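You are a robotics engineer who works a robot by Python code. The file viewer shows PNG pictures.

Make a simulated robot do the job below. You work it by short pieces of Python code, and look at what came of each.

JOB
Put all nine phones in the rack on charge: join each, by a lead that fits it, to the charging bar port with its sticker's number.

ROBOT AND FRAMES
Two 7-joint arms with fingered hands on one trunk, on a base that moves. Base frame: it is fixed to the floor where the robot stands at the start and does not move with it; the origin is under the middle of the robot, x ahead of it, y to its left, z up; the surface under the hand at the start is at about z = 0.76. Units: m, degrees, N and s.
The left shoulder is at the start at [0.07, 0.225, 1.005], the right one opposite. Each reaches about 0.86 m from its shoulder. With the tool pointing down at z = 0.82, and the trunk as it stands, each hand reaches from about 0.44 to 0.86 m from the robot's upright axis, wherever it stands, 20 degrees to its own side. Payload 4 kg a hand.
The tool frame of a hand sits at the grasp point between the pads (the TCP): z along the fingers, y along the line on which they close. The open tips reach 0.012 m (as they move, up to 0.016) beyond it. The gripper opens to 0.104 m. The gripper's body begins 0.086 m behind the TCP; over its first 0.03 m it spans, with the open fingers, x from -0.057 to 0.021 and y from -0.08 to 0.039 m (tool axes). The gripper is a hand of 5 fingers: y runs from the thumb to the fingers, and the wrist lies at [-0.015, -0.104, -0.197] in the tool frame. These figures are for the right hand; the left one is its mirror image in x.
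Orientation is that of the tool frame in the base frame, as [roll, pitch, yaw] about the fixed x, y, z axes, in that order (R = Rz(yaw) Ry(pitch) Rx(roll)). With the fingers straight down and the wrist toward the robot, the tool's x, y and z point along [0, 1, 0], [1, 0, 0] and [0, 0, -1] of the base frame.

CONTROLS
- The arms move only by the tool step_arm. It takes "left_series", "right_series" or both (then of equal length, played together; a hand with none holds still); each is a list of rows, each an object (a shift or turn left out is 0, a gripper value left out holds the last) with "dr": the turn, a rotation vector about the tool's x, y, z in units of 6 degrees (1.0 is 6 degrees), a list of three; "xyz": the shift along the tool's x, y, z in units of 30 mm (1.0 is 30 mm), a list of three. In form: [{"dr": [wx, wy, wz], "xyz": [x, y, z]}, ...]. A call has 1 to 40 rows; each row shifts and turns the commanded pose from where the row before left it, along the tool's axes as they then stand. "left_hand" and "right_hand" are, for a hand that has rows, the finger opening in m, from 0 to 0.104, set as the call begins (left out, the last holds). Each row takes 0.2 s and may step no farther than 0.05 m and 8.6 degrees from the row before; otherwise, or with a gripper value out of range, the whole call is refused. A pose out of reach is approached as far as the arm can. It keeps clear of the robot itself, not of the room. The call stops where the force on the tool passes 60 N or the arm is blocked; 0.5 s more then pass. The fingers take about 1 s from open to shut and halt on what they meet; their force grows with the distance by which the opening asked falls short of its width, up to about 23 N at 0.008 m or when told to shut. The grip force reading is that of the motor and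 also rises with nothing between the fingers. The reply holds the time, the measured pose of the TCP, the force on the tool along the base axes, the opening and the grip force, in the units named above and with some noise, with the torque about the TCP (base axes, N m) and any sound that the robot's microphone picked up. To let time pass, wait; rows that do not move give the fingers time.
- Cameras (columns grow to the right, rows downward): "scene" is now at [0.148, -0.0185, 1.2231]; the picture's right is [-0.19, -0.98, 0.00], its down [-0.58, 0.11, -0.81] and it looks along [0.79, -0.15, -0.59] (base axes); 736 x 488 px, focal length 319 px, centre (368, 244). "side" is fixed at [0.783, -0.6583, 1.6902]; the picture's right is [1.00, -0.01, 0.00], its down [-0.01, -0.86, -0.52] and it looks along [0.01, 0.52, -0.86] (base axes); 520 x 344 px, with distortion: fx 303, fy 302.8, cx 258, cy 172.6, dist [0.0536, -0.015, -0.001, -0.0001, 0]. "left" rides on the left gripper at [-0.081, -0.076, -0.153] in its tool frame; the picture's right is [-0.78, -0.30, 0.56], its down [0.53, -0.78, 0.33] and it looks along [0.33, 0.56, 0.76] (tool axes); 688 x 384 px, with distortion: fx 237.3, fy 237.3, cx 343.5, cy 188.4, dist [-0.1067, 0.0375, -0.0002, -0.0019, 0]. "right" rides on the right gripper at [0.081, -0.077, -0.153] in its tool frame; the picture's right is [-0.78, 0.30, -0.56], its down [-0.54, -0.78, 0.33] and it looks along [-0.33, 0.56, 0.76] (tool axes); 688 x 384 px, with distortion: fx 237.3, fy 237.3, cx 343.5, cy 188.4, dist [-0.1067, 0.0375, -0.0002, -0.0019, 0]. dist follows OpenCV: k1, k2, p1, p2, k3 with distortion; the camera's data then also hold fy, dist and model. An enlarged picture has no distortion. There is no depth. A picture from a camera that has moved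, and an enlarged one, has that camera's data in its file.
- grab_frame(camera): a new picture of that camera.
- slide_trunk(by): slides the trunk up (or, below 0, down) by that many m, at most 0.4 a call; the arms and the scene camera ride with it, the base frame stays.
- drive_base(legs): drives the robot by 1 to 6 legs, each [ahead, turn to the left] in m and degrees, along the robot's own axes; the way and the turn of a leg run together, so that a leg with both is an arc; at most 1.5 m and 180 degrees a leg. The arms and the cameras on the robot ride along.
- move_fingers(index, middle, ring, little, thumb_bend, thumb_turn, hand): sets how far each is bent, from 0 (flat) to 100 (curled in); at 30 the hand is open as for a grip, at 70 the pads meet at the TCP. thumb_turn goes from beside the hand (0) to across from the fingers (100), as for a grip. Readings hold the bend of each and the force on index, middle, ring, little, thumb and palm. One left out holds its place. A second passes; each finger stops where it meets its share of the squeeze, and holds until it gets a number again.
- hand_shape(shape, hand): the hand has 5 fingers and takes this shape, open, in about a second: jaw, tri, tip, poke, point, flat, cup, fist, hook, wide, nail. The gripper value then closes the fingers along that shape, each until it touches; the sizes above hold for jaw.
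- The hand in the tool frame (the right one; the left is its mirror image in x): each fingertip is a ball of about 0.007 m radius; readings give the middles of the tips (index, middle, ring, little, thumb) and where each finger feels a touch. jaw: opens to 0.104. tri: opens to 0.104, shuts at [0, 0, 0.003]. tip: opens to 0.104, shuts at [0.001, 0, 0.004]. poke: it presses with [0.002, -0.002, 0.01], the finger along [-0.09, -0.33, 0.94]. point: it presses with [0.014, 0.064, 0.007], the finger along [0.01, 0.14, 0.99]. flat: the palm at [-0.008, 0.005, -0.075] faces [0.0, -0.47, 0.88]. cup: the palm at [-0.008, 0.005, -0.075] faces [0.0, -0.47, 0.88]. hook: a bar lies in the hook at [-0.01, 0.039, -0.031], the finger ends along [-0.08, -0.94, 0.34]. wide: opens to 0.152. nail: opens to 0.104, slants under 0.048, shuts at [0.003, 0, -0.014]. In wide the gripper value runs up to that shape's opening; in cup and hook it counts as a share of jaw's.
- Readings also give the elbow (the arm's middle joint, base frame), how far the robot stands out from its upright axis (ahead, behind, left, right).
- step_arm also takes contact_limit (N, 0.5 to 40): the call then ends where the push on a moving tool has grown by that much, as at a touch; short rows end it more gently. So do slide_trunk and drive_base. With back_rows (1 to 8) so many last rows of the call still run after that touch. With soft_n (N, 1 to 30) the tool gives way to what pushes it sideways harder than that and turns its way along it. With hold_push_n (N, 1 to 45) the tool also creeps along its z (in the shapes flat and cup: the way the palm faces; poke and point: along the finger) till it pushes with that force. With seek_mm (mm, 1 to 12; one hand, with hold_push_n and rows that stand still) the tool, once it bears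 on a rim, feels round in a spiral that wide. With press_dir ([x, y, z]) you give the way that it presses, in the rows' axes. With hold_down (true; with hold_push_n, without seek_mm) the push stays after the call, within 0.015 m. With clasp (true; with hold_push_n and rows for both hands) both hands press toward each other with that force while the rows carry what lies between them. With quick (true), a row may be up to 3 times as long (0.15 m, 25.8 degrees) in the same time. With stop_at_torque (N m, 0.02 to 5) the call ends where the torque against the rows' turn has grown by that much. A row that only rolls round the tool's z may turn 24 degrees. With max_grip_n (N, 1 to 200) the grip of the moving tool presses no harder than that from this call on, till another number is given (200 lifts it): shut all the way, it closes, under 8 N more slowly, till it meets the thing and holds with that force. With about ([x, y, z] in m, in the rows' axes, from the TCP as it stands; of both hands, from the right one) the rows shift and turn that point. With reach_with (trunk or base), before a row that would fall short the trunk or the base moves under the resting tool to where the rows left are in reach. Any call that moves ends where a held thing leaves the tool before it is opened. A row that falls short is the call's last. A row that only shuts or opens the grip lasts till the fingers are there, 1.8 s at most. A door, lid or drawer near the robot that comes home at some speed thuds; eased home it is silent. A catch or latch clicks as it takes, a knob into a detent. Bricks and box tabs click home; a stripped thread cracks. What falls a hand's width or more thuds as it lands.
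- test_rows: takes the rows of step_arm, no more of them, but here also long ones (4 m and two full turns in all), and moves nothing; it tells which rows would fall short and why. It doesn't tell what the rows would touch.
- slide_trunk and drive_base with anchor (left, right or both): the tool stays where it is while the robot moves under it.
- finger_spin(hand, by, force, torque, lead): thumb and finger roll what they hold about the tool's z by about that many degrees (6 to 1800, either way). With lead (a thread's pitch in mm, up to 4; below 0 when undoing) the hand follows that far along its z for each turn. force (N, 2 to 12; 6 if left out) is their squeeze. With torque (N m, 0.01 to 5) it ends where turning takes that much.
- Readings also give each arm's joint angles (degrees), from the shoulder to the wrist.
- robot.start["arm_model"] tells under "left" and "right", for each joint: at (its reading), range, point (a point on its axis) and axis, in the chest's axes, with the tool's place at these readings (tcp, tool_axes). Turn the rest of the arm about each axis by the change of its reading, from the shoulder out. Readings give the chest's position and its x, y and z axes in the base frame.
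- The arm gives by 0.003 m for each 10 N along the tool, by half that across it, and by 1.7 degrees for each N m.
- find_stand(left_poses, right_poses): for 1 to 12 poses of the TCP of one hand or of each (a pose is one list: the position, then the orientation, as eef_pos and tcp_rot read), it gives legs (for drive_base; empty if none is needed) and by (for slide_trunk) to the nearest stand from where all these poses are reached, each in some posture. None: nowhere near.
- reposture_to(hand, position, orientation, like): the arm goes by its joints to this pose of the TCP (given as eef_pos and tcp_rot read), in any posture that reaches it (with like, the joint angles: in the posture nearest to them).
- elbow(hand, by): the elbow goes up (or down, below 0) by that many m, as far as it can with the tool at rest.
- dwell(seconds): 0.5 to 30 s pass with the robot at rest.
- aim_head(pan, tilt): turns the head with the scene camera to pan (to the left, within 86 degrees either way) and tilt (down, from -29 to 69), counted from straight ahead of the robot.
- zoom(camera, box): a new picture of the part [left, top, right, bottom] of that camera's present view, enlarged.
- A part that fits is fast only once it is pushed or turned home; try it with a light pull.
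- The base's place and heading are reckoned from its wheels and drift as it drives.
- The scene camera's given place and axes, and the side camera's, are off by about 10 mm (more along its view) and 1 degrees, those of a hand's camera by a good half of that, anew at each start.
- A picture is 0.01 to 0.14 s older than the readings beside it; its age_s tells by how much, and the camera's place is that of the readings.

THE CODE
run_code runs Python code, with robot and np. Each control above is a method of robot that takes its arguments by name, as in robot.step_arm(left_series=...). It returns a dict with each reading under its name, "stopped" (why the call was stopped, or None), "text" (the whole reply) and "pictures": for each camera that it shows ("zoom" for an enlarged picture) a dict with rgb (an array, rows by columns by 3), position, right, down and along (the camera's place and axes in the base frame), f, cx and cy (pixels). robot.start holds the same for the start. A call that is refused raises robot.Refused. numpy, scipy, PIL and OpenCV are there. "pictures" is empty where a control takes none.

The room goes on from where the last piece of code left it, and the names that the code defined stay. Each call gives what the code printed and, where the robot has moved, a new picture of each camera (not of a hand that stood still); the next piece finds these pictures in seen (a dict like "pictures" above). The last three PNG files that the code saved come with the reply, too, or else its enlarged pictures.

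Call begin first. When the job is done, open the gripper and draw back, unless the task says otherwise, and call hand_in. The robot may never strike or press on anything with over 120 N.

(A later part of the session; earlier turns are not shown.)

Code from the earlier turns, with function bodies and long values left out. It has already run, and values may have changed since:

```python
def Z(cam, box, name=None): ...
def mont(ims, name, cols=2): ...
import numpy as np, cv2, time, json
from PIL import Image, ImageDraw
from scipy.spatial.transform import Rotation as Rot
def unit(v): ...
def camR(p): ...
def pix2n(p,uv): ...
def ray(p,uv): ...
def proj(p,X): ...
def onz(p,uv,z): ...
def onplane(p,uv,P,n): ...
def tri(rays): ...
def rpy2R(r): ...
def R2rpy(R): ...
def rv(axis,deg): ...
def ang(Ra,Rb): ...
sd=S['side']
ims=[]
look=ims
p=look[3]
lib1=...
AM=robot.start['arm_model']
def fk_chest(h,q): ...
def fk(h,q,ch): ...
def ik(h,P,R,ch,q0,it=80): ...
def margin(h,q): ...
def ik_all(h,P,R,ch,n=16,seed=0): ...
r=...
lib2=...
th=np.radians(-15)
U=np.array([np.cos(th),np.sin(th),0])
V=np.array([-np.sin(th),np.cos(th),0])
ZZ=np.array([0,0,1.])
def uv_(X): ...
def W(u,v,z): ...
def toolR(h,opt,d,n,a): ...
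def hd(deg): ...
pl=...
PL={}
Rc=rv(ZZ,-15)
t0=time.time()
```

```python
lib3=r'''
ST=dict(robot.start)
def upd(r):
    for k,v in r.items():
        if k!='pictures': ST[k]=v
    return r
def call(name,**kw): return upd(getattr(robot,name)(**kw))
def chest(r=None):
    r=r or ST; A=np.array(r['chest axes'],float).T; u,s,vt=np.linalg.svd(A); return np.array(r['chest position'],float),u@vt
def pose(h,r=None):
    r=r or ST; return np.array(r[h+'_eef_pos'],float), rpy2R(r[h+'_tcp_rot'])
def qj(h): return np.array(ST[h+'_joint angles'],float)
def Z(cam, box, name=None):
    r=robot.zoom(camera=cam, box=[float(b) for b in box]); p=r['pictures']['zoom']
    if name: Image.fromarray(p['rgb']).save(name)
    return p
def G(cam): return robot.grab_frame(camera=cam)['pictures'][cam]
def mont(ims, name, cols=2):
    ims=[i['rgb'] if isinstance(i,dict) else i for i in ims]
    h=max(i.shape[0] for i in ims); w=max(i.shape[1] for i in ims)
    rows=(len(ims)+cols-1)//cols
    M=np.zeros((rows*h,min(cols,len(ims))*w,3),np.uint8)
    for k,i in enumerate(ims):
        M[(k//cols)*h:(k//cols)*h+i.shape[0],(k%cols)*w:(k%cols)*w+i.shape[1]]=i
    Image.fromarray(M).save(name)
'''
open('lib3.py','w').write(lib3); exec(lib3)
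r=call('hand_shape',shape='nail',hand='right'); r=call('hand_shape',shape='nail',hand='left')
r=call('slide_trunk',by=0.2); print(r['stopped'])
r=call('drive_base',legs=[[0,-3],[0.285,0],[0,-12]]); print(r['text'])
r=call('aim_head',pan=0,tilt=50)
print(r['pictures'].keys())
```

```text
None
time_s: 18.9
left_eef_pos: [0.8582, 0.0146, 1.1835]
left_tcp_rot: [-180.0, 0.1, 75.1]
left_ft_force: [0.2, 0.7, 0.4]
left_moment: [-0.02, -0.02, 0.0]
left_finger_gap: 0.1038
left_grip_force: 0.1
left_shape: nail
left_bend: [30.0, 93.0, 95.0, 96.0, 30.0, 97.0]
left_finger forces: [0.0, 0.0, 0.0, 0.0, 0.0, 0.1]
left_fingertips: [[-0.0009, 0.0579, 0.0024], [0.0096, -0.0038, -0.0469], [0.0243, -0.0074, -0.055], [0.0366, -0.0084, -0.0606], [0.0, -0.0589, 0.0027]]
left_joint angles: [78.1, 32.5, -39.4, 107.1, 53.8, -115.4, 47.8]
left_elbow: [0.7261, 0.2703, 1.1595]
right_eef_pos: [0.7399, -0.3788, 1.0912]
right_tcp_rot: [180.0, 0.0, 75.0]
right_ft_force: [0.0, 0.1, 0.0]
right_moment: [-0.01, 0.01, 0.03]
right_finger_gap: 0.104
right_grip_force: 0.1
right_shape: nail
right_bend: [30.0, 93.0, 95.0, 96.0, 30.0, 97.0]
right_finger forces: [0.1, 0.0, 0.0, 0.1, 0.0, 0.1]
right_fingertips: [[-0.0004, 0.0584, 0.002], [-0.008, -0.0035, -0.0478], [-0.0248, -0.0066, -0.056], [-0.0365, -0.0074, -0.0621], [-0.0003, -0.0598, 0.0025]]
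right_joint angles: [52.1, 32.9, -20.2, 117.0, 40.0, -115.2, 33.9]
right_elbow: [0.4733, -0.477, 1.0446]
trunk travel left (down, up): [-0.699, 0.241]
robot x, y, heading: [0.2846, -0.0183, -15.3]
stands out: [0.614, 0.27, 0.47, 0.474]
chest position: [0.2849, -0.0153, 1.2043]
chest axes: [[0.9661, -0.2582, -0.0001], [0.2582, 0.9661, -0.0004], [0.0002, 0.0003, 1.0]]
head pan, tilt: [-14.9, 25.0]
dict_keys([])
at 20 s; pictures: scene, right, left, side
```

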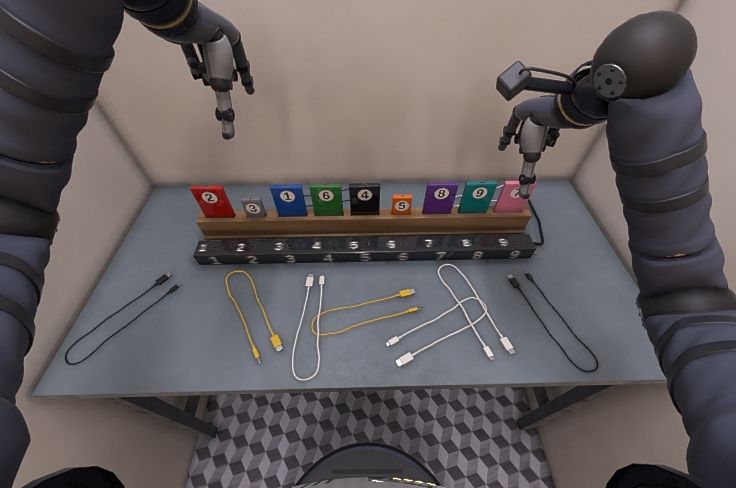

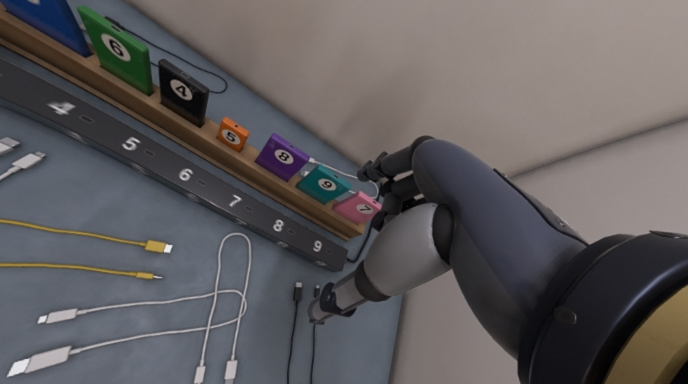

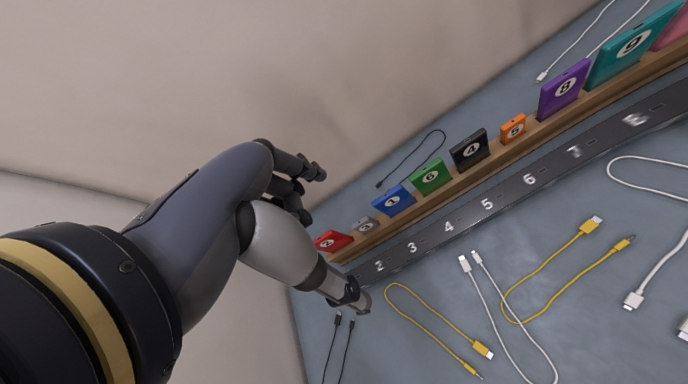

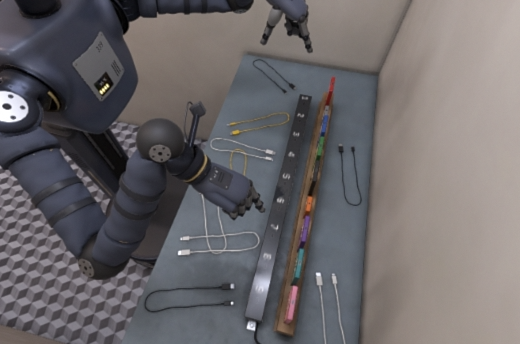

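```python
lib4=r'''
def mkrows(P0,R0,P1,R1,ds=0.03,da=6.0,n=None,ease=True):
    w=Rot.from_matrix(R0.T@R1).as_rotvec(); A=np.degrees(np.linalg.norm(w)); D=np.linalg.norm(P1-P0)
    if n is None: n=max(1,int(np.ceil(max(D/ds,A/da))))
    wt=np.ones(n)
    if ease and n>=3: wt=np.r_[0.5,np.ones(n-1),0.5]
    s=np.r_[0,np.cumsum(wt)]/wt.sum(); rows=[]
    for a,b in zip(s[:-1],s[1:]):
        Ra=R0@Rot.from_rotvec(w*a).as_matrix()
        rows.append({'dr':[float(x) for x in np.degrees(w*(b-a))/6],'xyz':[float(x) for x in Ra.T@((P1-P0)*(b-a))/0.03]})
    return rows
STILL={'xyz':[0,0,0]}
def steps(h,rows,grip=None,**kw):
    r=None
    for i in range(0,len(rows),40):
        a={h+'_series':rows[i:i+40]}
        if grip is not None and i==0: a[h+'_hand']=float(grip)
        r=call('step_arm',**a,**kw)
        if r['stopped']: print('STOPPED:',r['stopped']); break
    return r
def move(h,P=None,R=None,ds=0.03,da=6.0,grip=None,fix=0,**kw):
    P0,R0=pose(h); P=P0 if P is None else np.array(P,float); R=R0 if R is None else R
    r=steps(h,mkrows(P0,R0,P,R,ds,da),grip,**kw)
    for i in range(fix):
        if r['stopped']: break
        P0,R0=pose(h)
        if np.linalg.norm(P-P0)<0.0003 and ang(R0,R)<0.3: break
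        if np.linalg.norm(P-P0)>0.006 or ang(R0,R)>3: break
        r=steps(h,mkrows(P0,R0,P,R,ds,da)+[STILL])
    P0,R0=pose(h)
    if not r['stopped'] and (np.linalg.norm(P-P0)>0.004 or ang(R0,R)>2): print('SHORT',h,np.round((P0-P)*1000,1),round(ang(R0,R),1))
    return r
def shift(h,d,**kw):
    P0,R0=pose(h); return steps(h,mkrows(P0,R0,P0+np.array(d,float),R0,kw.pop('ds',0.03)),**kw)
def test(h,wps):
    P0,R0=pose(h); rows=[]
    for P,R in wps:
        rows+=mkrows(P0,R0,np.array(P),R,0.1,15,ease=False); P0,R0=np.array(P),R
    r=robot.test_rows(**{h+'_series':rows}); return r['text']
def show(h):
    P,R=pose(h); print(h,'uvz',uv_(P),'q',qj(h),'elbow',uv_(ST[h+'_elbow']),'F',ST[h+'_ft_force'],'gap',ST[h+'_finger_gap'],'ff',ST[h+'_finger forces'],'chest z',ST['chest position'][2])
'''
open('lib4.py','w').write(lib4); exec(lib4)
RB={h:toolR(h,'B',-ZZ,-U,30) for h in ['left','right']}
print(test('right',[(W(0.84,-0.12,1.02),RB['right'])]))
print(test('left',[(W(0.84,0.26,1.02),RB['left'])]))
for h,v in [('right',-0.12),('left',0.26)]:
    for q in ik_all(h,W(0.84,v,1.02),RB[h],chest(),n=8)[:4]: print(h,q,uv_(fk(h,q,chest())[2][3]))
```

```text
every row is in reach
right fingertips at the last pose, as now bent (base frame): [[0.796, -0.278, 1.019], [0.744, -0.328, 1.051], [0.744, -0.331, 1.069], [0.743, -0.332, 1.082], [0.766, -0.392, 1.019]]
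every row is in reach
left fingertips at the last pose, as now bent (base frame): [[0.864, -0.022, 1.018], [0.844, 0.048, 1.051], [0.846, 0.05, 1.069], [0.846, 0.051, 1.082], [0.895, 0.092, 1.019]]
right [  32.7343   57.4018  -35.6738  123.0973 -123.2845   39.8626  120.7059] [ 0.4645 -0.4381  1.0553]
right [  19.1658   35.2512  -10.7933  123.114  -123.9196   61.2175  102.6991] [ 0.4571 -0.3538  0.9542]
right [ 49.0958  64.9967 -56.7306 123.1177  52.6535 -30.4591 -47.6484] [ 0.4735 -0.4584  1.1114]
right [ 36.0896  59.6185 -40.2619 123.1202  55.9756 -37.4086 -56.5426] [ 0.4666 -0.4445  1.0694]
left [  31.4082   61.4309  -34.4093  122.0739 -117.4113   36.6124  116.4462] [0.4503 0.568  1.0698]
left [  17.6755   38.5196   -8.1877  122.0775 -119.1267   59.6004  100.0859] [0.4466 0.4868 0.9627]
left [ 51.6145  69.3098 -60.025  122.0871  58.6426 -26.0134 -52.0727] [0.4592 0.5861 1.1297]
left [ 50.977   69.1751 -59.2746 122.1016  58.7268 -26.254  -52.3294] [0.4589 0.5859 1.1283]
at 20 s; pictures: scene, side
```

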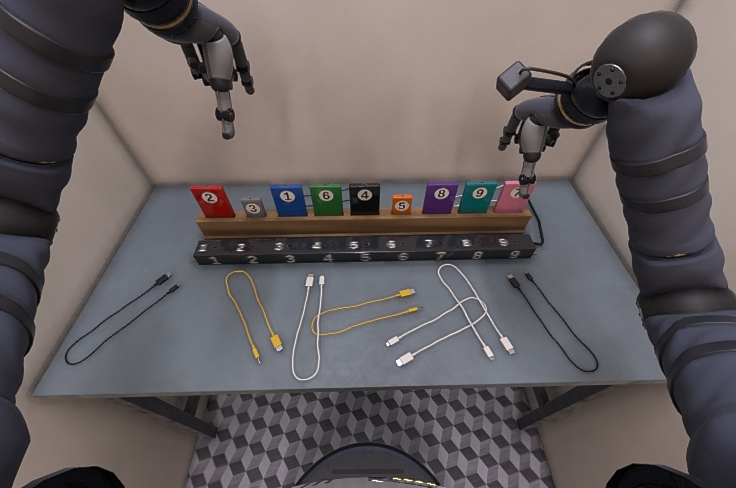

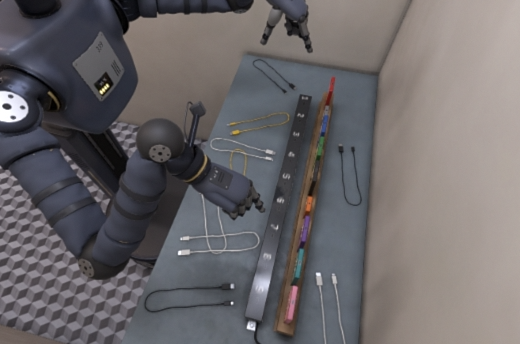

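```python
r=move('right',W(0.84,-0.12,1.04),RB['right'],fix=1); show('right')
r=move('left',W(0.84,0.26,1.04),RB['left'],fix=1); show('left')
print(r['pictures'].keys(), r['pictures']['left']['position'], r['left_eef_pos'])
```

```text
right uvz [ 0.8412 -0.119   1.0392] q [ 39.9  60.3 -40.9 123.9  57.8 -39.7 -55.2] elbow [ 0.4724 -0.4457  1.0806] F [0.8, -0.7, -0.3] gap 0.104 ff [0.1, 0.0, 0.1, 0.1, 0.0, 0.1] chest z 1.2044
left uvz [0.8394 0.2593 1.0386] q [ 56.1  70.2 -61.  122.9  62.6 -27.7 -52.7] elbow [0.4629 0.5897 1.1387] F [-0.3, 0.1, -0.1] gap 0.1038 ff [0.0, 0.1, 0.1, 0.1, 0.0, 0.0] chest z 1.2013
Traceback (most recent call last):
  File "code9", line 4, in <module>
    print(r['pictures'].keys(), r['pictures']['left']['position'], r['left_eef_pos'])
                                ~~~~~~~~~~~~~^^^^^^^^
KeyError: 'left'
at 30 s; pictures: scene, right, left, side
```

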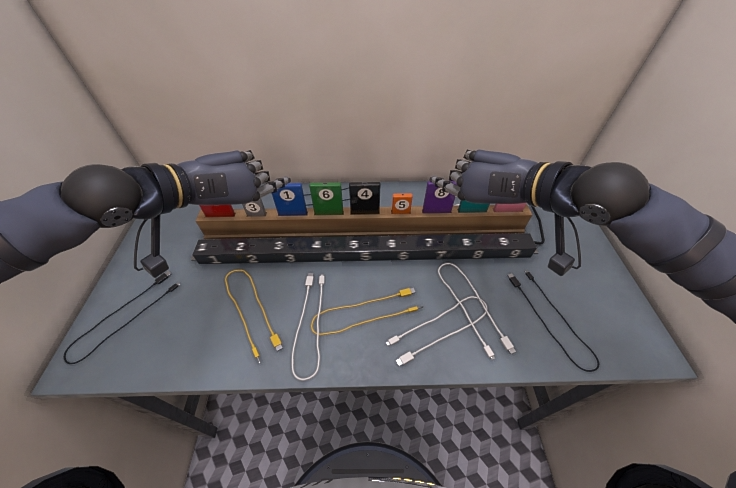

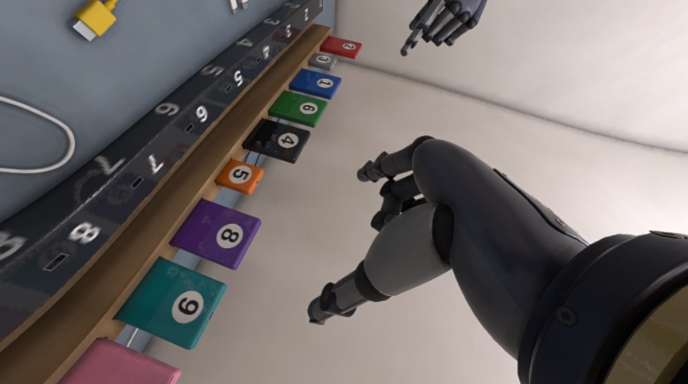

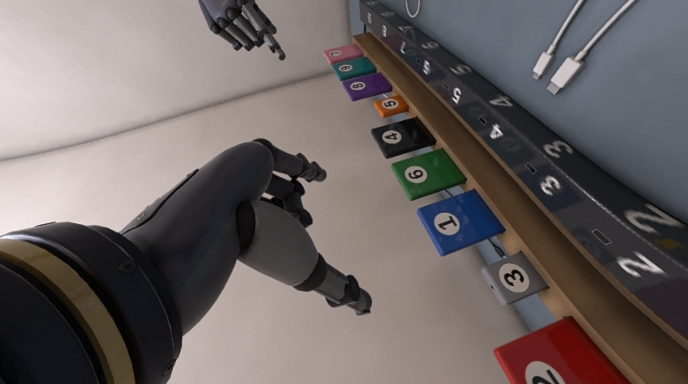

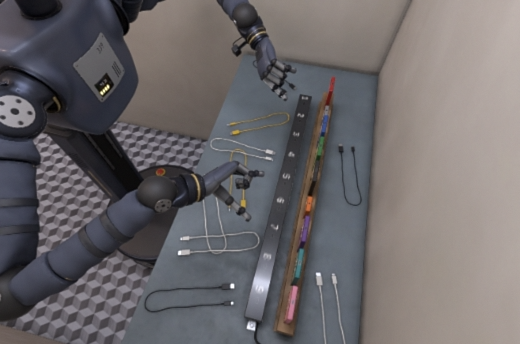

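```python
lib5=r'''
CAL={}   # cam -> (dt in cam axes, dR in cam axes)
SIZE={'scene':(736,488),'side':(520,344),'left':(688,384),'right':(688,384)}
def cor(p,cam):
    q=dict(p); q['cam']=cam
    if 'raw' not in q: q['raw']=(np.array(p['position'],float),camR(p))
    o,R=q['raw']
    if cam in CAL:
        dt,dR=CAL[cam]; o=o+R@dt; R=R@dR
    q['position']=o; q['right'],q['down'],q['along']=R.T
    return q
def GC(cam): return cor(G(cam),cam)
def ZP(cam,X,half=None,full=None):
    p=full or GC(cam); X=np.array(X,float); c=(X-p['position'])@camR(p); w,h=SIZE[cam]
    if c[2]<0.02 or np.hypot(c[0],c[1])/c[2]>1.9: return None
    uv=proj(p,X)
    if not(2<uv[0]<w-2 and 2<uv[1]<h-2): return None
    hh=h/12
    if half: hh=min(h/2,max(hh,half*p['f']/c[2]))
    hw=hh*w/h
    x=np.clip(uv[0],hw,w-hw); y=np.clip(uv[1],hh,h-hh)
    return cor(Z(cam,[x-hw,y-hh,x+hw,y+hh]),cam)
def ortho(p,C,er,ed,w,h,res):
    nx,ny=int(round(w/res)),int(round(h/res))
    gx,gy=np.meshgrid((np.arange(nx)-(nx-1)/2)*res,(np.arange(ny)-(ny-1)/2)*res)
    X=np.array(C)+gx[...,None]*er+gy[...,None]*ed
    m=(proj(p,X)-0.5).astype(np.float32)
    return cv2.remap(p['rgb'],m[...,0],m[...,1],cv2.INTER_CUBIC)
def top(p,C,w,h=None,res=1e-4): return ortho(p,C,-V,-U,w,h or w,res)
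'''
open('lib5.py','w').write(lib5); exec(lib5)
print(r['pictures'].keys())
BAR={i:W(0.891,0.423-0.09*(i-1),0.8186) for i in range(1,10)}
ORD=[2,3,1,6,4,5,8,9,7]
PH={n:W(0.974,0.425-0.09*i,0.895 if n in(3,5) else 0.932) for i,n in enumerate(ORD)}
ims=[]
for cam in ['side','scene','left','right']:
    f=GC(cam)
    for D in (BAR,{i+1:PH[n] for i,n in enumerate(ORD)}):
        for i in range(1,10):
            p=ZP(cam,D[i],0.025,f)
            ims.append(np.zeros((120,160,3),np.uint8) if p is None else top(p,D[i],0.048,0.036,3e-4))
mont(ims,'a.png',9)
```

```text
dict_keys([])
at 30 s; pictures: a.png
```

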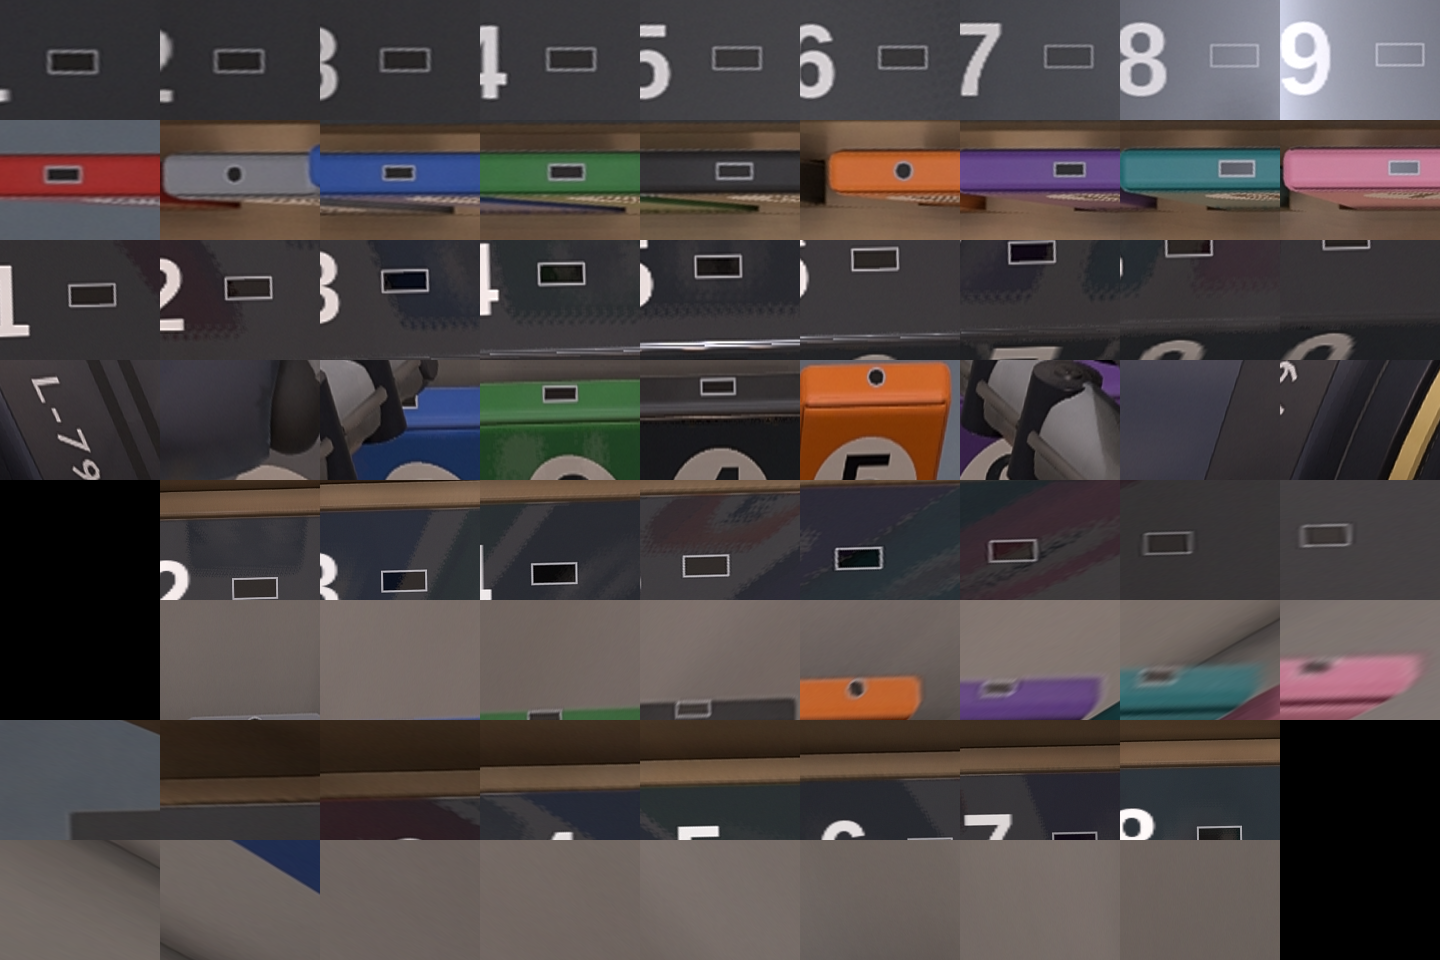

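```python
lib6=r'''
KIND={2:'C',6:'C',4:'C',9:'C',1:'M',8:'M',7:'M',3:'R',5:'R'}
OUT={'A':(0.0136,0.0061),'C':(0.0100,0.0042),'M':(0.0085,0.0036),'R':(0.0051,0.0051)}
def templ(kind,res):
    w,h=OUT[kind]; nx=int((w+0.003)/res)|1; ny=int((h+0.003)/res)|1
    gx,gy=np.meshgrid((np.arange(nx)-nx//2)*res,(np.arange(ny)-ny//2)*res)
    d=np.hypot(gx,gy)-w/2 if kind=='R' else np.maximum(np.abs(gx)-w/2,np.abs(gy)-h/2)
    t=np.exp(-0.5*(d/0.0003)**2)
    if kind!='A': t=t-0.6*(d<-0.0003)
    return t.astype(np.float32)
def findport(p,C,kind,win=0.02,res=1e-4):
    w,h=OUT[kind]; im=top(p,C,w+0.003+2*win,h+0.003+2*win,res)
    g=im.astype(np.float32).mean(2); hp=lambda a:a-cv2.GaussianBlur(a,(0,0),0.001/res)
    T=hp(templ(kind,res)); m=cv2.matchTemplate(hp(g),T,cv2.TM_CCOEFF_NORMED)
    y,x=np.unravel_index(np.argmax(m),m.shape); s=float(m[y,x]); fx=fy=0
    if 0<x<m.shape[1]-1 and 0<y<m.shape[0]-1:
        fx=0.5*(m[y,x-1]-m[y,x+1])/(m[y,x-1]-2*m[y,x]+m[y,x+1]); fy=0.5*(m[y-1,x]-m[y+1,x])/(m[y-1,x]-2*m[y,x]+m[y+1,x])
    else: s=0
    cx=x+fx+T.shape[1]//2-(im.shape[1]-1)/2; cy=y+fy+T.shape[0]//2-(im.shape[0]-1)/2
    return np.array(C)-V*cx*res-U*cy*res, s
def feat(k): return (BAR[k[1]],'A') if k[0]=='b' else (PH[k[1]],KIND[k[1]])
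def gather(cam,win=0.02,maxd=0.5,tag=None):
    f=GC(cam); out=[]
    for k in [('b',i) for i in range(1,10)]+[('p',i) for i in range(1,10)]:
        C,kind=feat(k); d=f['position']-C
        if d[2]/np.linalg.norm(d)<0.3 or (cam in('left','right') and np.linalg.norm(d)>maxd): continue
        p=ZP(cam,C,win+0.005,f)
        if p is None: continue
        X,s=findport(p,C,kind,win,1.5e-4)
        if s>0.55:
            c=unit((X-p['position'])@camR(p)); out.append(dict(cam=cam,k=k,o=p['raw'][0],R=p['raw'][1],c=c,s=s,tag=tag))
    return out
'''
open('lib6.py','w').write(lib6); exec(lib6)
OBS=[]
t0=time.time()
for cam in ['side','scene','left','right']:
    o=gather(cam,0.025,tag=0); OBS+=o; print(cam,[(x['k'],round(x['s'],2)) for x in o])
print(time.time()-t0)
CAMT={'right':np.array([0.081,-0.077,-0.153]),'left':np.array([-0.081,-0.076,-0.153])}
def mir(h,v): return v if h=='right' else 0.12-v
cp={}
for h in ['right','left']:
    s=1 if h=='right' else -1
    cp[h]=[(W(0.88,mir(h,-0.08),1.02),toolR(h,'B',-ZZ,-U,60)),
           (W(0.90,mir(h,-0.15),1.00),toolR(h,'B',hd(180),ZZ,0)),
           (W(0.90,mir(h,-0.15),1.00),toolR(h,'B',hd(s*135),ZZ,0)),
           (W(0.90,mir(h,-0.18),0.99),toolR(h,'B',hd(s*90),ZZ,0)),
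           (W(0.88,mir(h,-0.18),1.02),toolR(h,'B',hd(s*45),ZZ,10)),
           (W(0.80,mir(h,-0.15),0.92),toolR(h,'B',hd(s*100),ZZ,10))]
    print(test(h,cp[h])[:300])
```

```text
side [(('b', 1), 0.81), (('b', 2), 0.84), (('b', 3), 0.84), (('b', 4), 0.86), (('b', 5), 0.86), (('b', 6), 0.86), (('b', 7), 0.85), (('b', 8), 0.88), (('b', 9), 0.88), (('p', 1), 0.85), (('p', 2), 0.85), (('p', 3), 0.77), (('p', 4), 0.91), (('p', 5), 0.83), (('p', 6), 0.9), (('p', 7), 0.8), (('p', 8), 0.87), (('p', 9), 0.93)]
scene [(('b', 1), 0.91), (('b', 2), 0.9), (('b', 3), 0.9), (('b', 4), 0.95), (('b', 5), 0.95), (('b', 6), 0.92), (('b', 7), 0.88), (('b', 8), 0.9), (('b', 9), 0.92), (('p', 4), 0.92), (('p', 5), 0.87), (('p', 6), 0.92)]
left [(('b', 2), 0.76), (('b', 3), 0.8), (('b', 4), 0.85), (('b', 5), 0.87), (('b', 6), 0.88), (('p', 1), 0.83), (('p', 3), 0.82), (('p', 5), 0.74), (('p', 6), 0.81)]
right [(('b', 4), 0.81), (('b', 5), 0.76), (('b', 6), 0.76), (('b', 7), 0.73), (('b', 8), 0.71)]
32.848952531814575
every row is in reach
right fingertips at the last pose, as now bent (base frame): [[0.792, -0.356, 0.918], [0.728, -0.368, 0.965], [0.724, -0.385, 0.97], [0.722, -0.397, 0.975], [0.674, -0.346, 0.918]]
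every row is in reach
left fingertips at the last pose, as now bent (base frame): [[0.895, 0.028, 0.919], [0.847, 0.071, 0.965], [0.851, 0.088, 0.97], [0.855, 0.099, 0.974], [0.789, 0.079, 0.919]]
at 30 s; pictures: scene, side, 168_zoom.png, 169_zoom.png, 170_zoom.png
```

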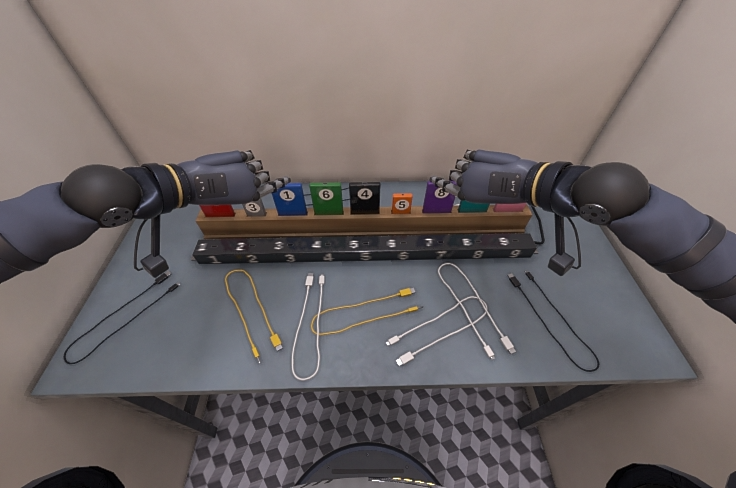

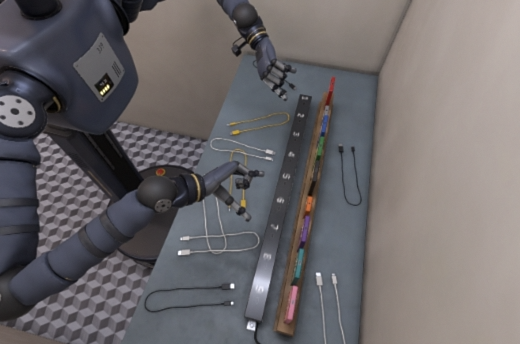

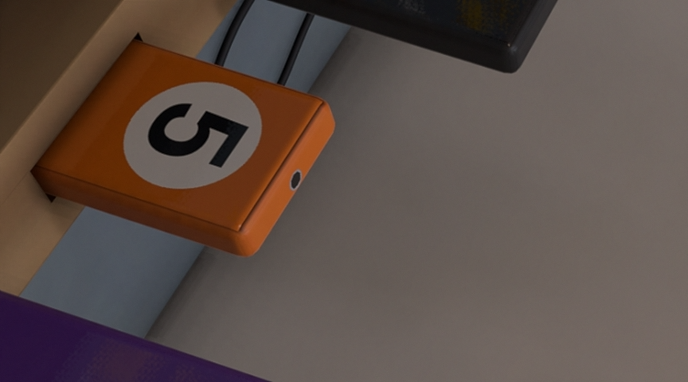

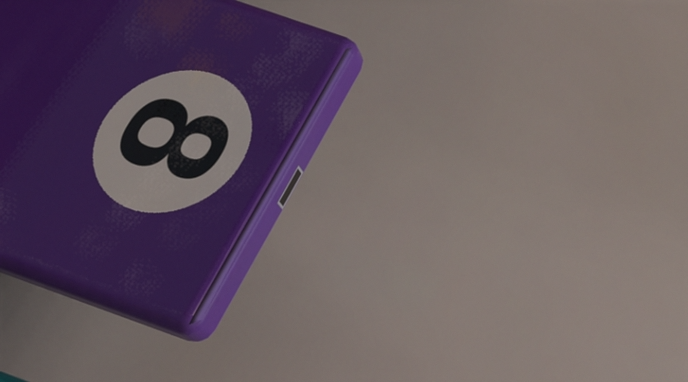

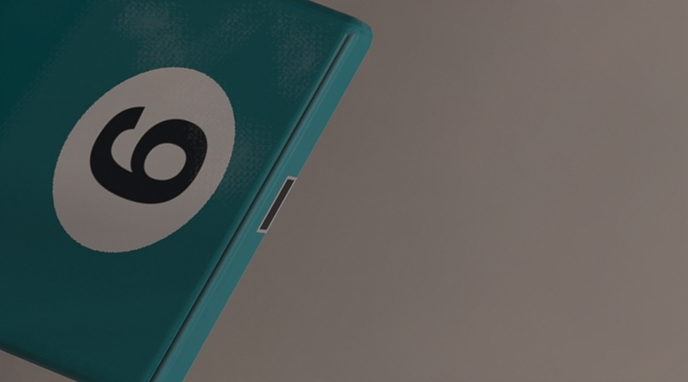

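```python
t0=time.time()
for i,(P,R) in enumerate(cp['right']):
    r=move('right',P,R); call('dwell',seconds=0.5)
    o=gather('right',0.02,0.45,tag=i+1); OBS+=o; print(i,len(o),qj('right'),uv_(ST['right_elbow']))
    if r['stopped']: break
print(time.time()-t0)
Image.fromarray(np.zeros((8,8,3),np.uint8)).save('n.png')
```

```text
0 8 [ 59.9  41.7 -47.8  99.4  78.7 -67.5 -55.1] [ 0.5756 -0.3751  1.0852]
1 9 [ 70.8  32.4 -49.4  60.5  95.4 -93.  -66.1] [ 0.6232 -0.3317  1.1184]
2 10 [ 63.7  43.2 -50.2  86.7  76.2 -72.6 -11.3] [ 0.5804 -0.3822  1.1047]
3 8 [ 61.6  45.2 -53.2  98.8  46.6 -80.5  42.4] [ 0.5675 -0.3912  1.1021]
4 9 [  61.3   38.9  -50.1  105.1   32.4 -106.9   88.2] [ 0.5897 -0.3596  1.0865]
5 6 [ 44.2  57.7 -51.7 116.5  50.5 -63.8  46. ] [ 0.4922 -0.4341  1.0802]
56.70551562309265
at 46 s; pictures: scene, right, side, n.png
```

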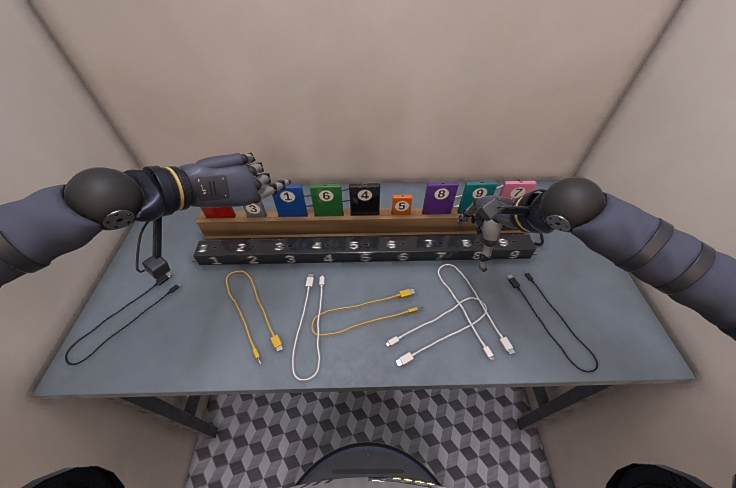

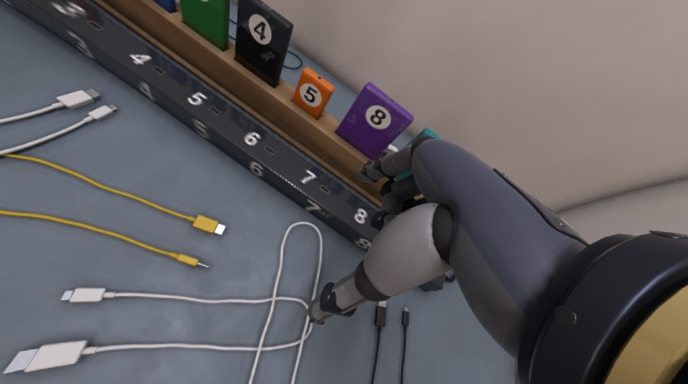

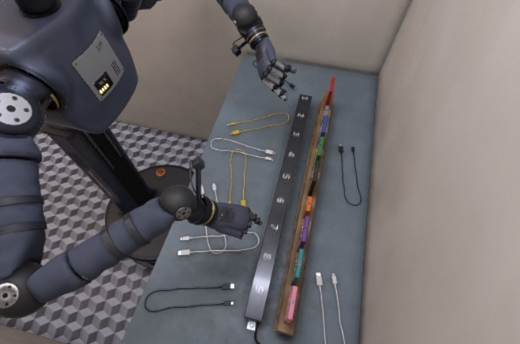

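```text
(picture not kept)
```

```python
for i,(P,R) in enumerate(cp['left']):
    r=move('left',P,R); call('dwell',seconds=0.5)
    o=gather('left',0.02,0.45,tag=i+1); OBS+=o; print(i,len(o),qj('left'),uv_(ST['left_elbow']))
    if r['stopped']: break
o=gather('scene',0.025,tag=1); OBS+=o; print(len(o))
lib7=r'''
from scipy.optimize import least_squares
def bundle(OBS,cams=('left','right','scene','side'),verbose=True):
    keys=sorted({o['k'] for o in OBS}); ki={k:i for i,k in enumerate(keys)}; nc=len(cams)
    x0=np.r_[np.zeros(6*nc),np.concatenate([feat(k)[0] for k in keys])]
    O=np.array([o['o'] for o in OBS]); R=np.array([o['R'] for o in OBS]); C=np.array([o['c'] for o in OBS])
    ci=np.array([cams.index(o['cam']) for o in OBS]); fi=np.array([ki[o['k']] for o in OBS])
    def res(x,pr=True):
        cp_=x[:6*nc].reshape(nc,6); X=x[6*nc:].reshape(-1,3)
        dR=Rot.from_rotvec(cp_[:,3:]).as_matrix()
        o=O+np.einsum('nij,nj->ni',R,cp_[ci,:3]); d=np.einsum('nij,nj->ni',R@dR[ci],C)
        e=X[fi]-o; e=e-d*np.sum(e*d,1)[:,None]
        if not pr: return e
        return np.r_[e.ravel()/0.0003,(cp_/np.array([.015,.015,.015,.03,.03,.03])).ravel()]
    s=least_squares(res,x0,loss='soft_l1',x_scale=0.001); x=s.x; e=np.linalg.norm(res(x,False),axis=1)
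    cal={c:(x[6*i:6*i+3],Rot.from_rotvec(x[6*i+3:6*i+6]).as_matrix()) for i,c in enumerate(cams)}
    if verbose:
        for i,c in enumerate(cams): print(c,x[6*i:6*i+3]*1000,np.degrees(x[6*i+3:6*i+6]),'n',(ci==i).sum(),'med mm',np.round(np.median(e[ci==i])*1000,2),'max',np.round(e[ci==i].max()*1000,2))
    return cal,{k:x[6*nc+3*i:6*nc+3*i+3] for k,i in ki.items()},e
'''
open('lib7.py','w').write(lib7); exec(lib7)
cal,FX,e=bundle(OBS)
for k,X in FX.items(): print(k,uv_(X))
for cam in ['left','right']:
    print(cam,[np.round(1000*np.median([e[i] for i,o in enumerate(OBS) if o['cam']==cam and o['tag']==t]),2) for t in range(7)])
Image.fromarray(np.zeros((8,8,3),np.uint8)).save('n.png')
```

```text
0 9 [ 70.3  47.4 -64.   99.1  86.5 -57.2 -54.8] [0.5742 0.5127 1.1316]
1 9 [ 76.5  36.4 -63.6  60.8 106.  -85.9 -67.6] [0.6206 0.4647 1.1479]
2 10 [ 76.   48.6 -70.1  86.9  86.2 -62.2 -10.2] [0.5747 0.5201 1.1528]
3 8 [ 76.6  50.3 -74.4  98.6  54.9 -71.3  49.6] [0.5698 0.5261 1.1579]
4 8 [ 76.9  45.8 -71.2 105.   44.8 -98.3  98.5] [0.5897 0.5074 1.1557]
5 7 [ 63.6  62.9 -75.8 116.5  53.  -54.5  53.8] [0.4984 0.5683 1.1327]
17
left [ 5.3769  3.955  -7.1744] [0.2585 0.4442 0.3503] n 60 med mm 0.68 max 30.07
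right [-4.5271  2.4167  4.1852] [-0.1525  0.1833  0.355 ] n 55 med mm 0.66 max 17.42
scene [ -0.9756   5.6753 -17.929 ] [-1.1139  0.1856  0.4711] n 29 med mm 0.19 max 0.32
side [ 3.8493  6.2554 13.1876] [-0.0512 -0.2738 -0.6714] n 18 med mm 0.16 max 0.34
('b', 1) [0.8848 0.4309 0.7996]
('b', 2) [0.8861 0.3385 0.7995]
('b', 3) [0.8876 0.2463 0.7993]
('b', 4) [0.8889 0.1542 0.7991]
('b', 5) [0.8902 0.0621 0.7991]
('b', 6) [ 0.8917 -0.0298  0.7984]
('b', 7) [ 0.8931 -0.122   0.7982]
('b', 8) [ 0.8945 -0.2142  0.798 ]
('b', 9) [ 0.8962 -0.3066  0.7979]
('p', 1) [0.9727 0.2475 0.9176]
('p', 2) [0.9696 0.4311 0.9182]
('p', 3) [0.9712 0.3401 0.8798]
('p', 4) [0.9751 0.0632 0.9177]
('p', 5) [ 0.9767 -0.0286  0.879 ]
('p', 6) [0.9739 0.1555 0.9178]
('p', 7) [ 0.9812 -0.3053  0.9164]
('p', 8) [ 0.9785 -0.1208  0.9162]
('p', 9) [ 0.9798 -0.2131  0.9162]
left [np.float64(0.42), np.float64(0.49), np.float64(0.58), np.float64(1.43), np.float64(0.73), np.float64(0.5), np.float64(1.55)]
right [np.float64(0.26), np.float64(0.31), np.float64(1.88), np.float64(0.76), np.float64(0.5), np.float64(0.68), np.float64(0.89)]
at 62 s; pictures: scene, left, side, n.png
```

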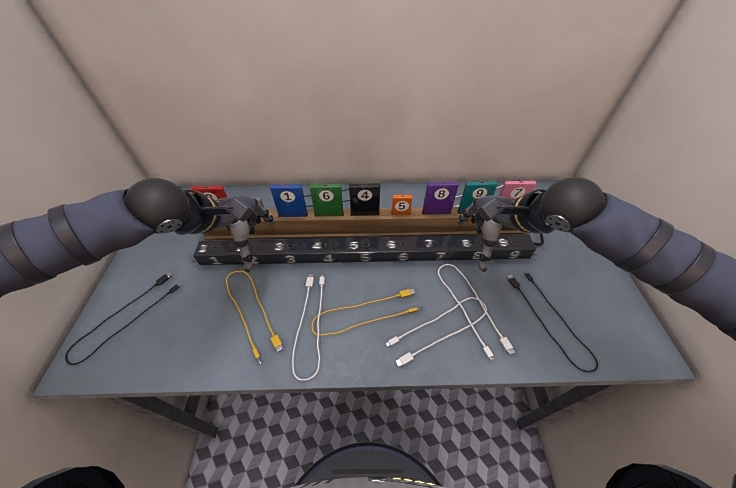

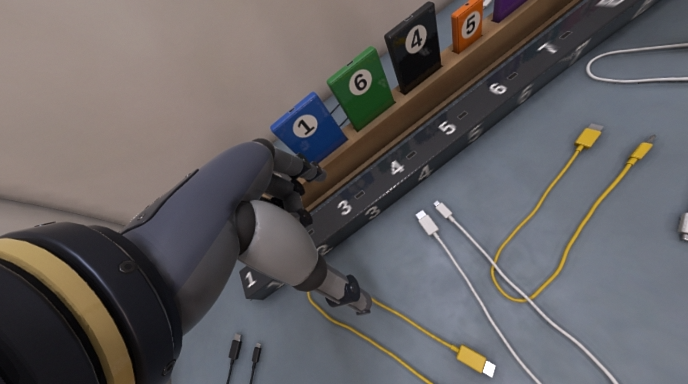

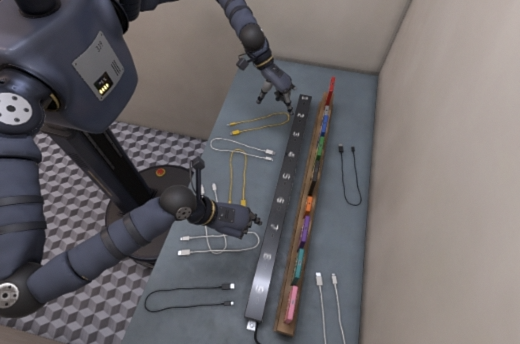

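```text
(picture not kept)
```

```python
print([(o['cam'],o['tag'],o['k'],round(o['s'],2),round(e[i]*1000,1)) for i,o in enumerate(OBS) if e[i]>0.0025])
OB2=[o for i,o in enumerate(OBS) if e[i]<0.003]
cal,FX,e2=bundle(OB2)
def resid(o):
    dt,dR=cal[o['cam']]; O=o['o']+o['R']@dt; d=o['R']@dR@o['c']; e=FX[o['k']]-O; e=e-d*(e@d); return (o['R'].T@e)*1000
for cam in ['left','right']:
    for t in range(7):
        E=np.array([resid(o) for o in OB2 if o['cam']==cam and o['tag']==t]); print(cam,t,len(E),np.round(E.mean(0),2),np.round(E.std(0),2))
# noise of reported camera pose
ps=[G('right') for i in range(6)]
print(np.array([p['position'] for p in ps])); print(np.array([p['along'] for p in ps]))
for i in range(4):
    call('dwell',seconds=0.5); p=G('right'); print(ST['right_eef_pos'],ST['right_tcp_rot'],p['position'],p['along'])
```

```text
[('right', 2, ('b', 9), 1.0, np.float64(17.4)), ('left', 1, ('p', 3), 1.0, np.float64(25.3)), ('left', 2, ('b', 1), 1.0, np.float64(30.1)), ('left', 6, ('p', 4), 0.81, np.float64(27.8))]
left [ 5.2505  3.656  -7.4628] [0.2077 0.457  0.3627] n 57 med mm 0.7 max 1.65
right [-4.2143  2.2139  4.0413] [-0.1801  0.1466  0.3299] n 54 med mm 0.67 max 2.16
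scene [ -2.1127   4.4922 -18.062 ] [-1.204   0.2677  0.4682] n 29 med mm 0.19 max 0.34
side [ 5.0602  5.7242 12.8026] [-0.0732 -0.3503 -0.612 ] n 18 med mm 0.11 max 0.31
left 0 9 [-0.25 -0.04  0.  ] [0.22 0.3  0.1 ]
left 1 8 [ 0.38 -0.32  0.05] [0.26 0.28 0.17]
left 2 8 [ 0.5  -0.25 -0.07] [0.1  0.2  0.08]
left 3 10 [-0.19  1.11  0.08] [0.28 0.4  0.35]
left 4 8 [ 0.37 -0.51 -0.1 ] [0.17 0.22 0.13]
left 5 8 [-0.14  0.42  0.09] [0.39 0.19 0.2 ]
left 6 6 [-1.   -0.74 -0.05] [0.21 0.27 0.33]
right 0 5 [-0.02  0.25  0.05] [0.19 0.21 0.09]
right 1 8 [-0.22  0.25 -0.02] [0.17 0.27 0.1 ]
right 2 8 [ 1.61 -0.21  0.27] [0.2  0.3  0.38]
right 3 10 [-0.47  0.57 -0.06] [0.25 0.15 0.25]
right 4 8 [-0.28  0.19 -0.18] [0.15 0.24 0.12]
right 5 9 [ 0.27 -0.45  0.27] [0.19 0.12 0.2 ]
right 6 6 [ 0.23 -0.7  -0.21] [0.14 0.32 0.16]
[[ 0.6618 -0.2904  1.0824]
 [ 0.6618 -0.2904  1.0824]
 [ 0.6618 -0.2904  1.0824]
 [ 0.6618 -0.2904  1.0824]
 [ 0.6618 -0.2904  1.0824]
 [ 0.6618 -0.2904  1.0824]]
[[ 0.5347 -0.2477 -0.808 ]
 [ 0.5347 -0.2477 -0.808 ]
 [ 0.5347 -0.2477 -0.808 ]
 [ 0.5347 -0.2477 -0.808 ]
 [ 0.5347 -0.2477 -0.808 ]
 [ 0.5347 -0.2477 -0.808 ]]
[0.734, -0.3501, 0.9194] [-179.9, -9.9, 84.9] [ 0.6618 -0.2904  1.0824] [ 0.5347 -0.2477 -0.808 ]
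[0.734, -0.3501, 0.9194] [-179.9, -9.9, 84.9] [ 0.6618 -0.2904  1.0824] [ 0.5347 -0.2477 -0.808 ]
[0.734, -0.3502, 0.9194] [-179.9, -9.9, 84.9] [ 0.6618 -0.2904  1.0824] [ 0.5347 -0.2477 -0.808 ]
[0.734, -0.3502, 0.9194] [-179.9, -9.9, 84.9] [ 0.6618 -0.2904  1.0824] [ 0.5347 -0.2477 -0.808 ]
at 64 s; pictures: scene, side
```

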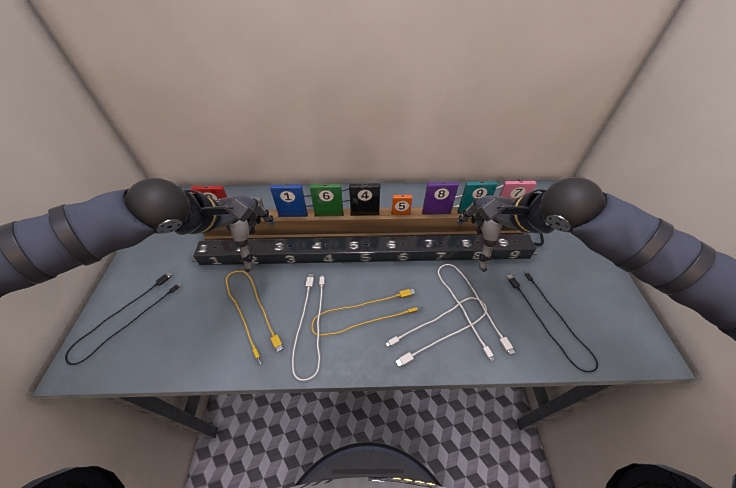

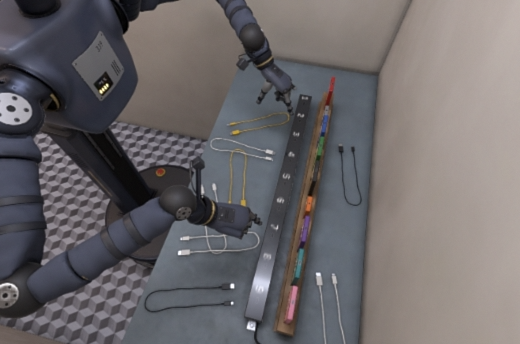

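```python
CAL.update(cal)
for k,X in FX.items():
    (BAR if k[0]=='b' else PH)[k[1]]=X
V=BAR[1]-BAR[9]; V[2]=0; V=unit(V); U=np.cross(V,ZZ); print(U,V,np.degrees(np.arctan2(U[1],U[0])))
for i in range(1,10): print(i,uv_(BAR[i]),ORD[i-1],uv_(PH[ORD[i-1]]))
fs=GC('side'); fc=GC('scene')
ims=[];ims2=[]
for k,(a,b) in pl.items():
    A=onz(fs,a,0.76);B=onz(fs,b,0.76); c=0.5*A+0.5*B; d=unit(B-A); PL[k]=(c,d)
    ims.append(ortho(ZP('side',c,0.04,fs),c,np.cross(d,ZZ),-d,0.03,0.06,2e-4))
    p=ZP('scene',c,0.04,fc); ims2.append(ortho(p,c,np.cross(d,ZZ),-d,0.03,0.06,2e-4))
print(list(pl))
mont(ims[:9]+ims2[:9]+ims[9:]+ims2[9:],'a.png',9)
```

```text
[ 0.9698 -0.244   0.    ] [0.244  0.9698 0.    ] -14.125680470414075
1 [0.891  0.4168 0.7999] 2 [0.9762 0.4163 0.918 ]
2 [0.8911 0.325  0.7994] 3 [0.9764 0.3251 0.8797]
3 [0.8911 0.2328 0.7993] 1 [0.9765 0.2327 0.9175]
4 [0.891  0.1406 0.7991] 6 [0.9762 0.1406 0.9178]
5 [0.891  0.0485 0.7991] 4 [0.9761 0.0485 0.9176]
6 [ 0.8911 -0.0434  0.7984] 5 [ 0.9761 -0.0435  0.879 ]
7 [ 0.891  -0.1357  0.7983] 8 [ 0.9765 -0.1357  0.9164]
8 [ 0.891  -0.228   0.7982] 9 [ 0.9764 -0.2281  0.9163]
9 [ 0.891  -0.3203  0.7982] 7 [ 0.9764 -0.3202  0.9165]
['bL_A', 'bL_C', 'yL_B', 'yL_A', 'wM_A', 'wM_C', 'yM_B', 'yM_A', 'w1_A', 'w1_C', 'w2_C', 'w2_A', 'bR_A', 'bR_C', 'bB_A', 'bB_C', 'wB_A', 'wB_C']
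at 64 s; pictures: a.png
```

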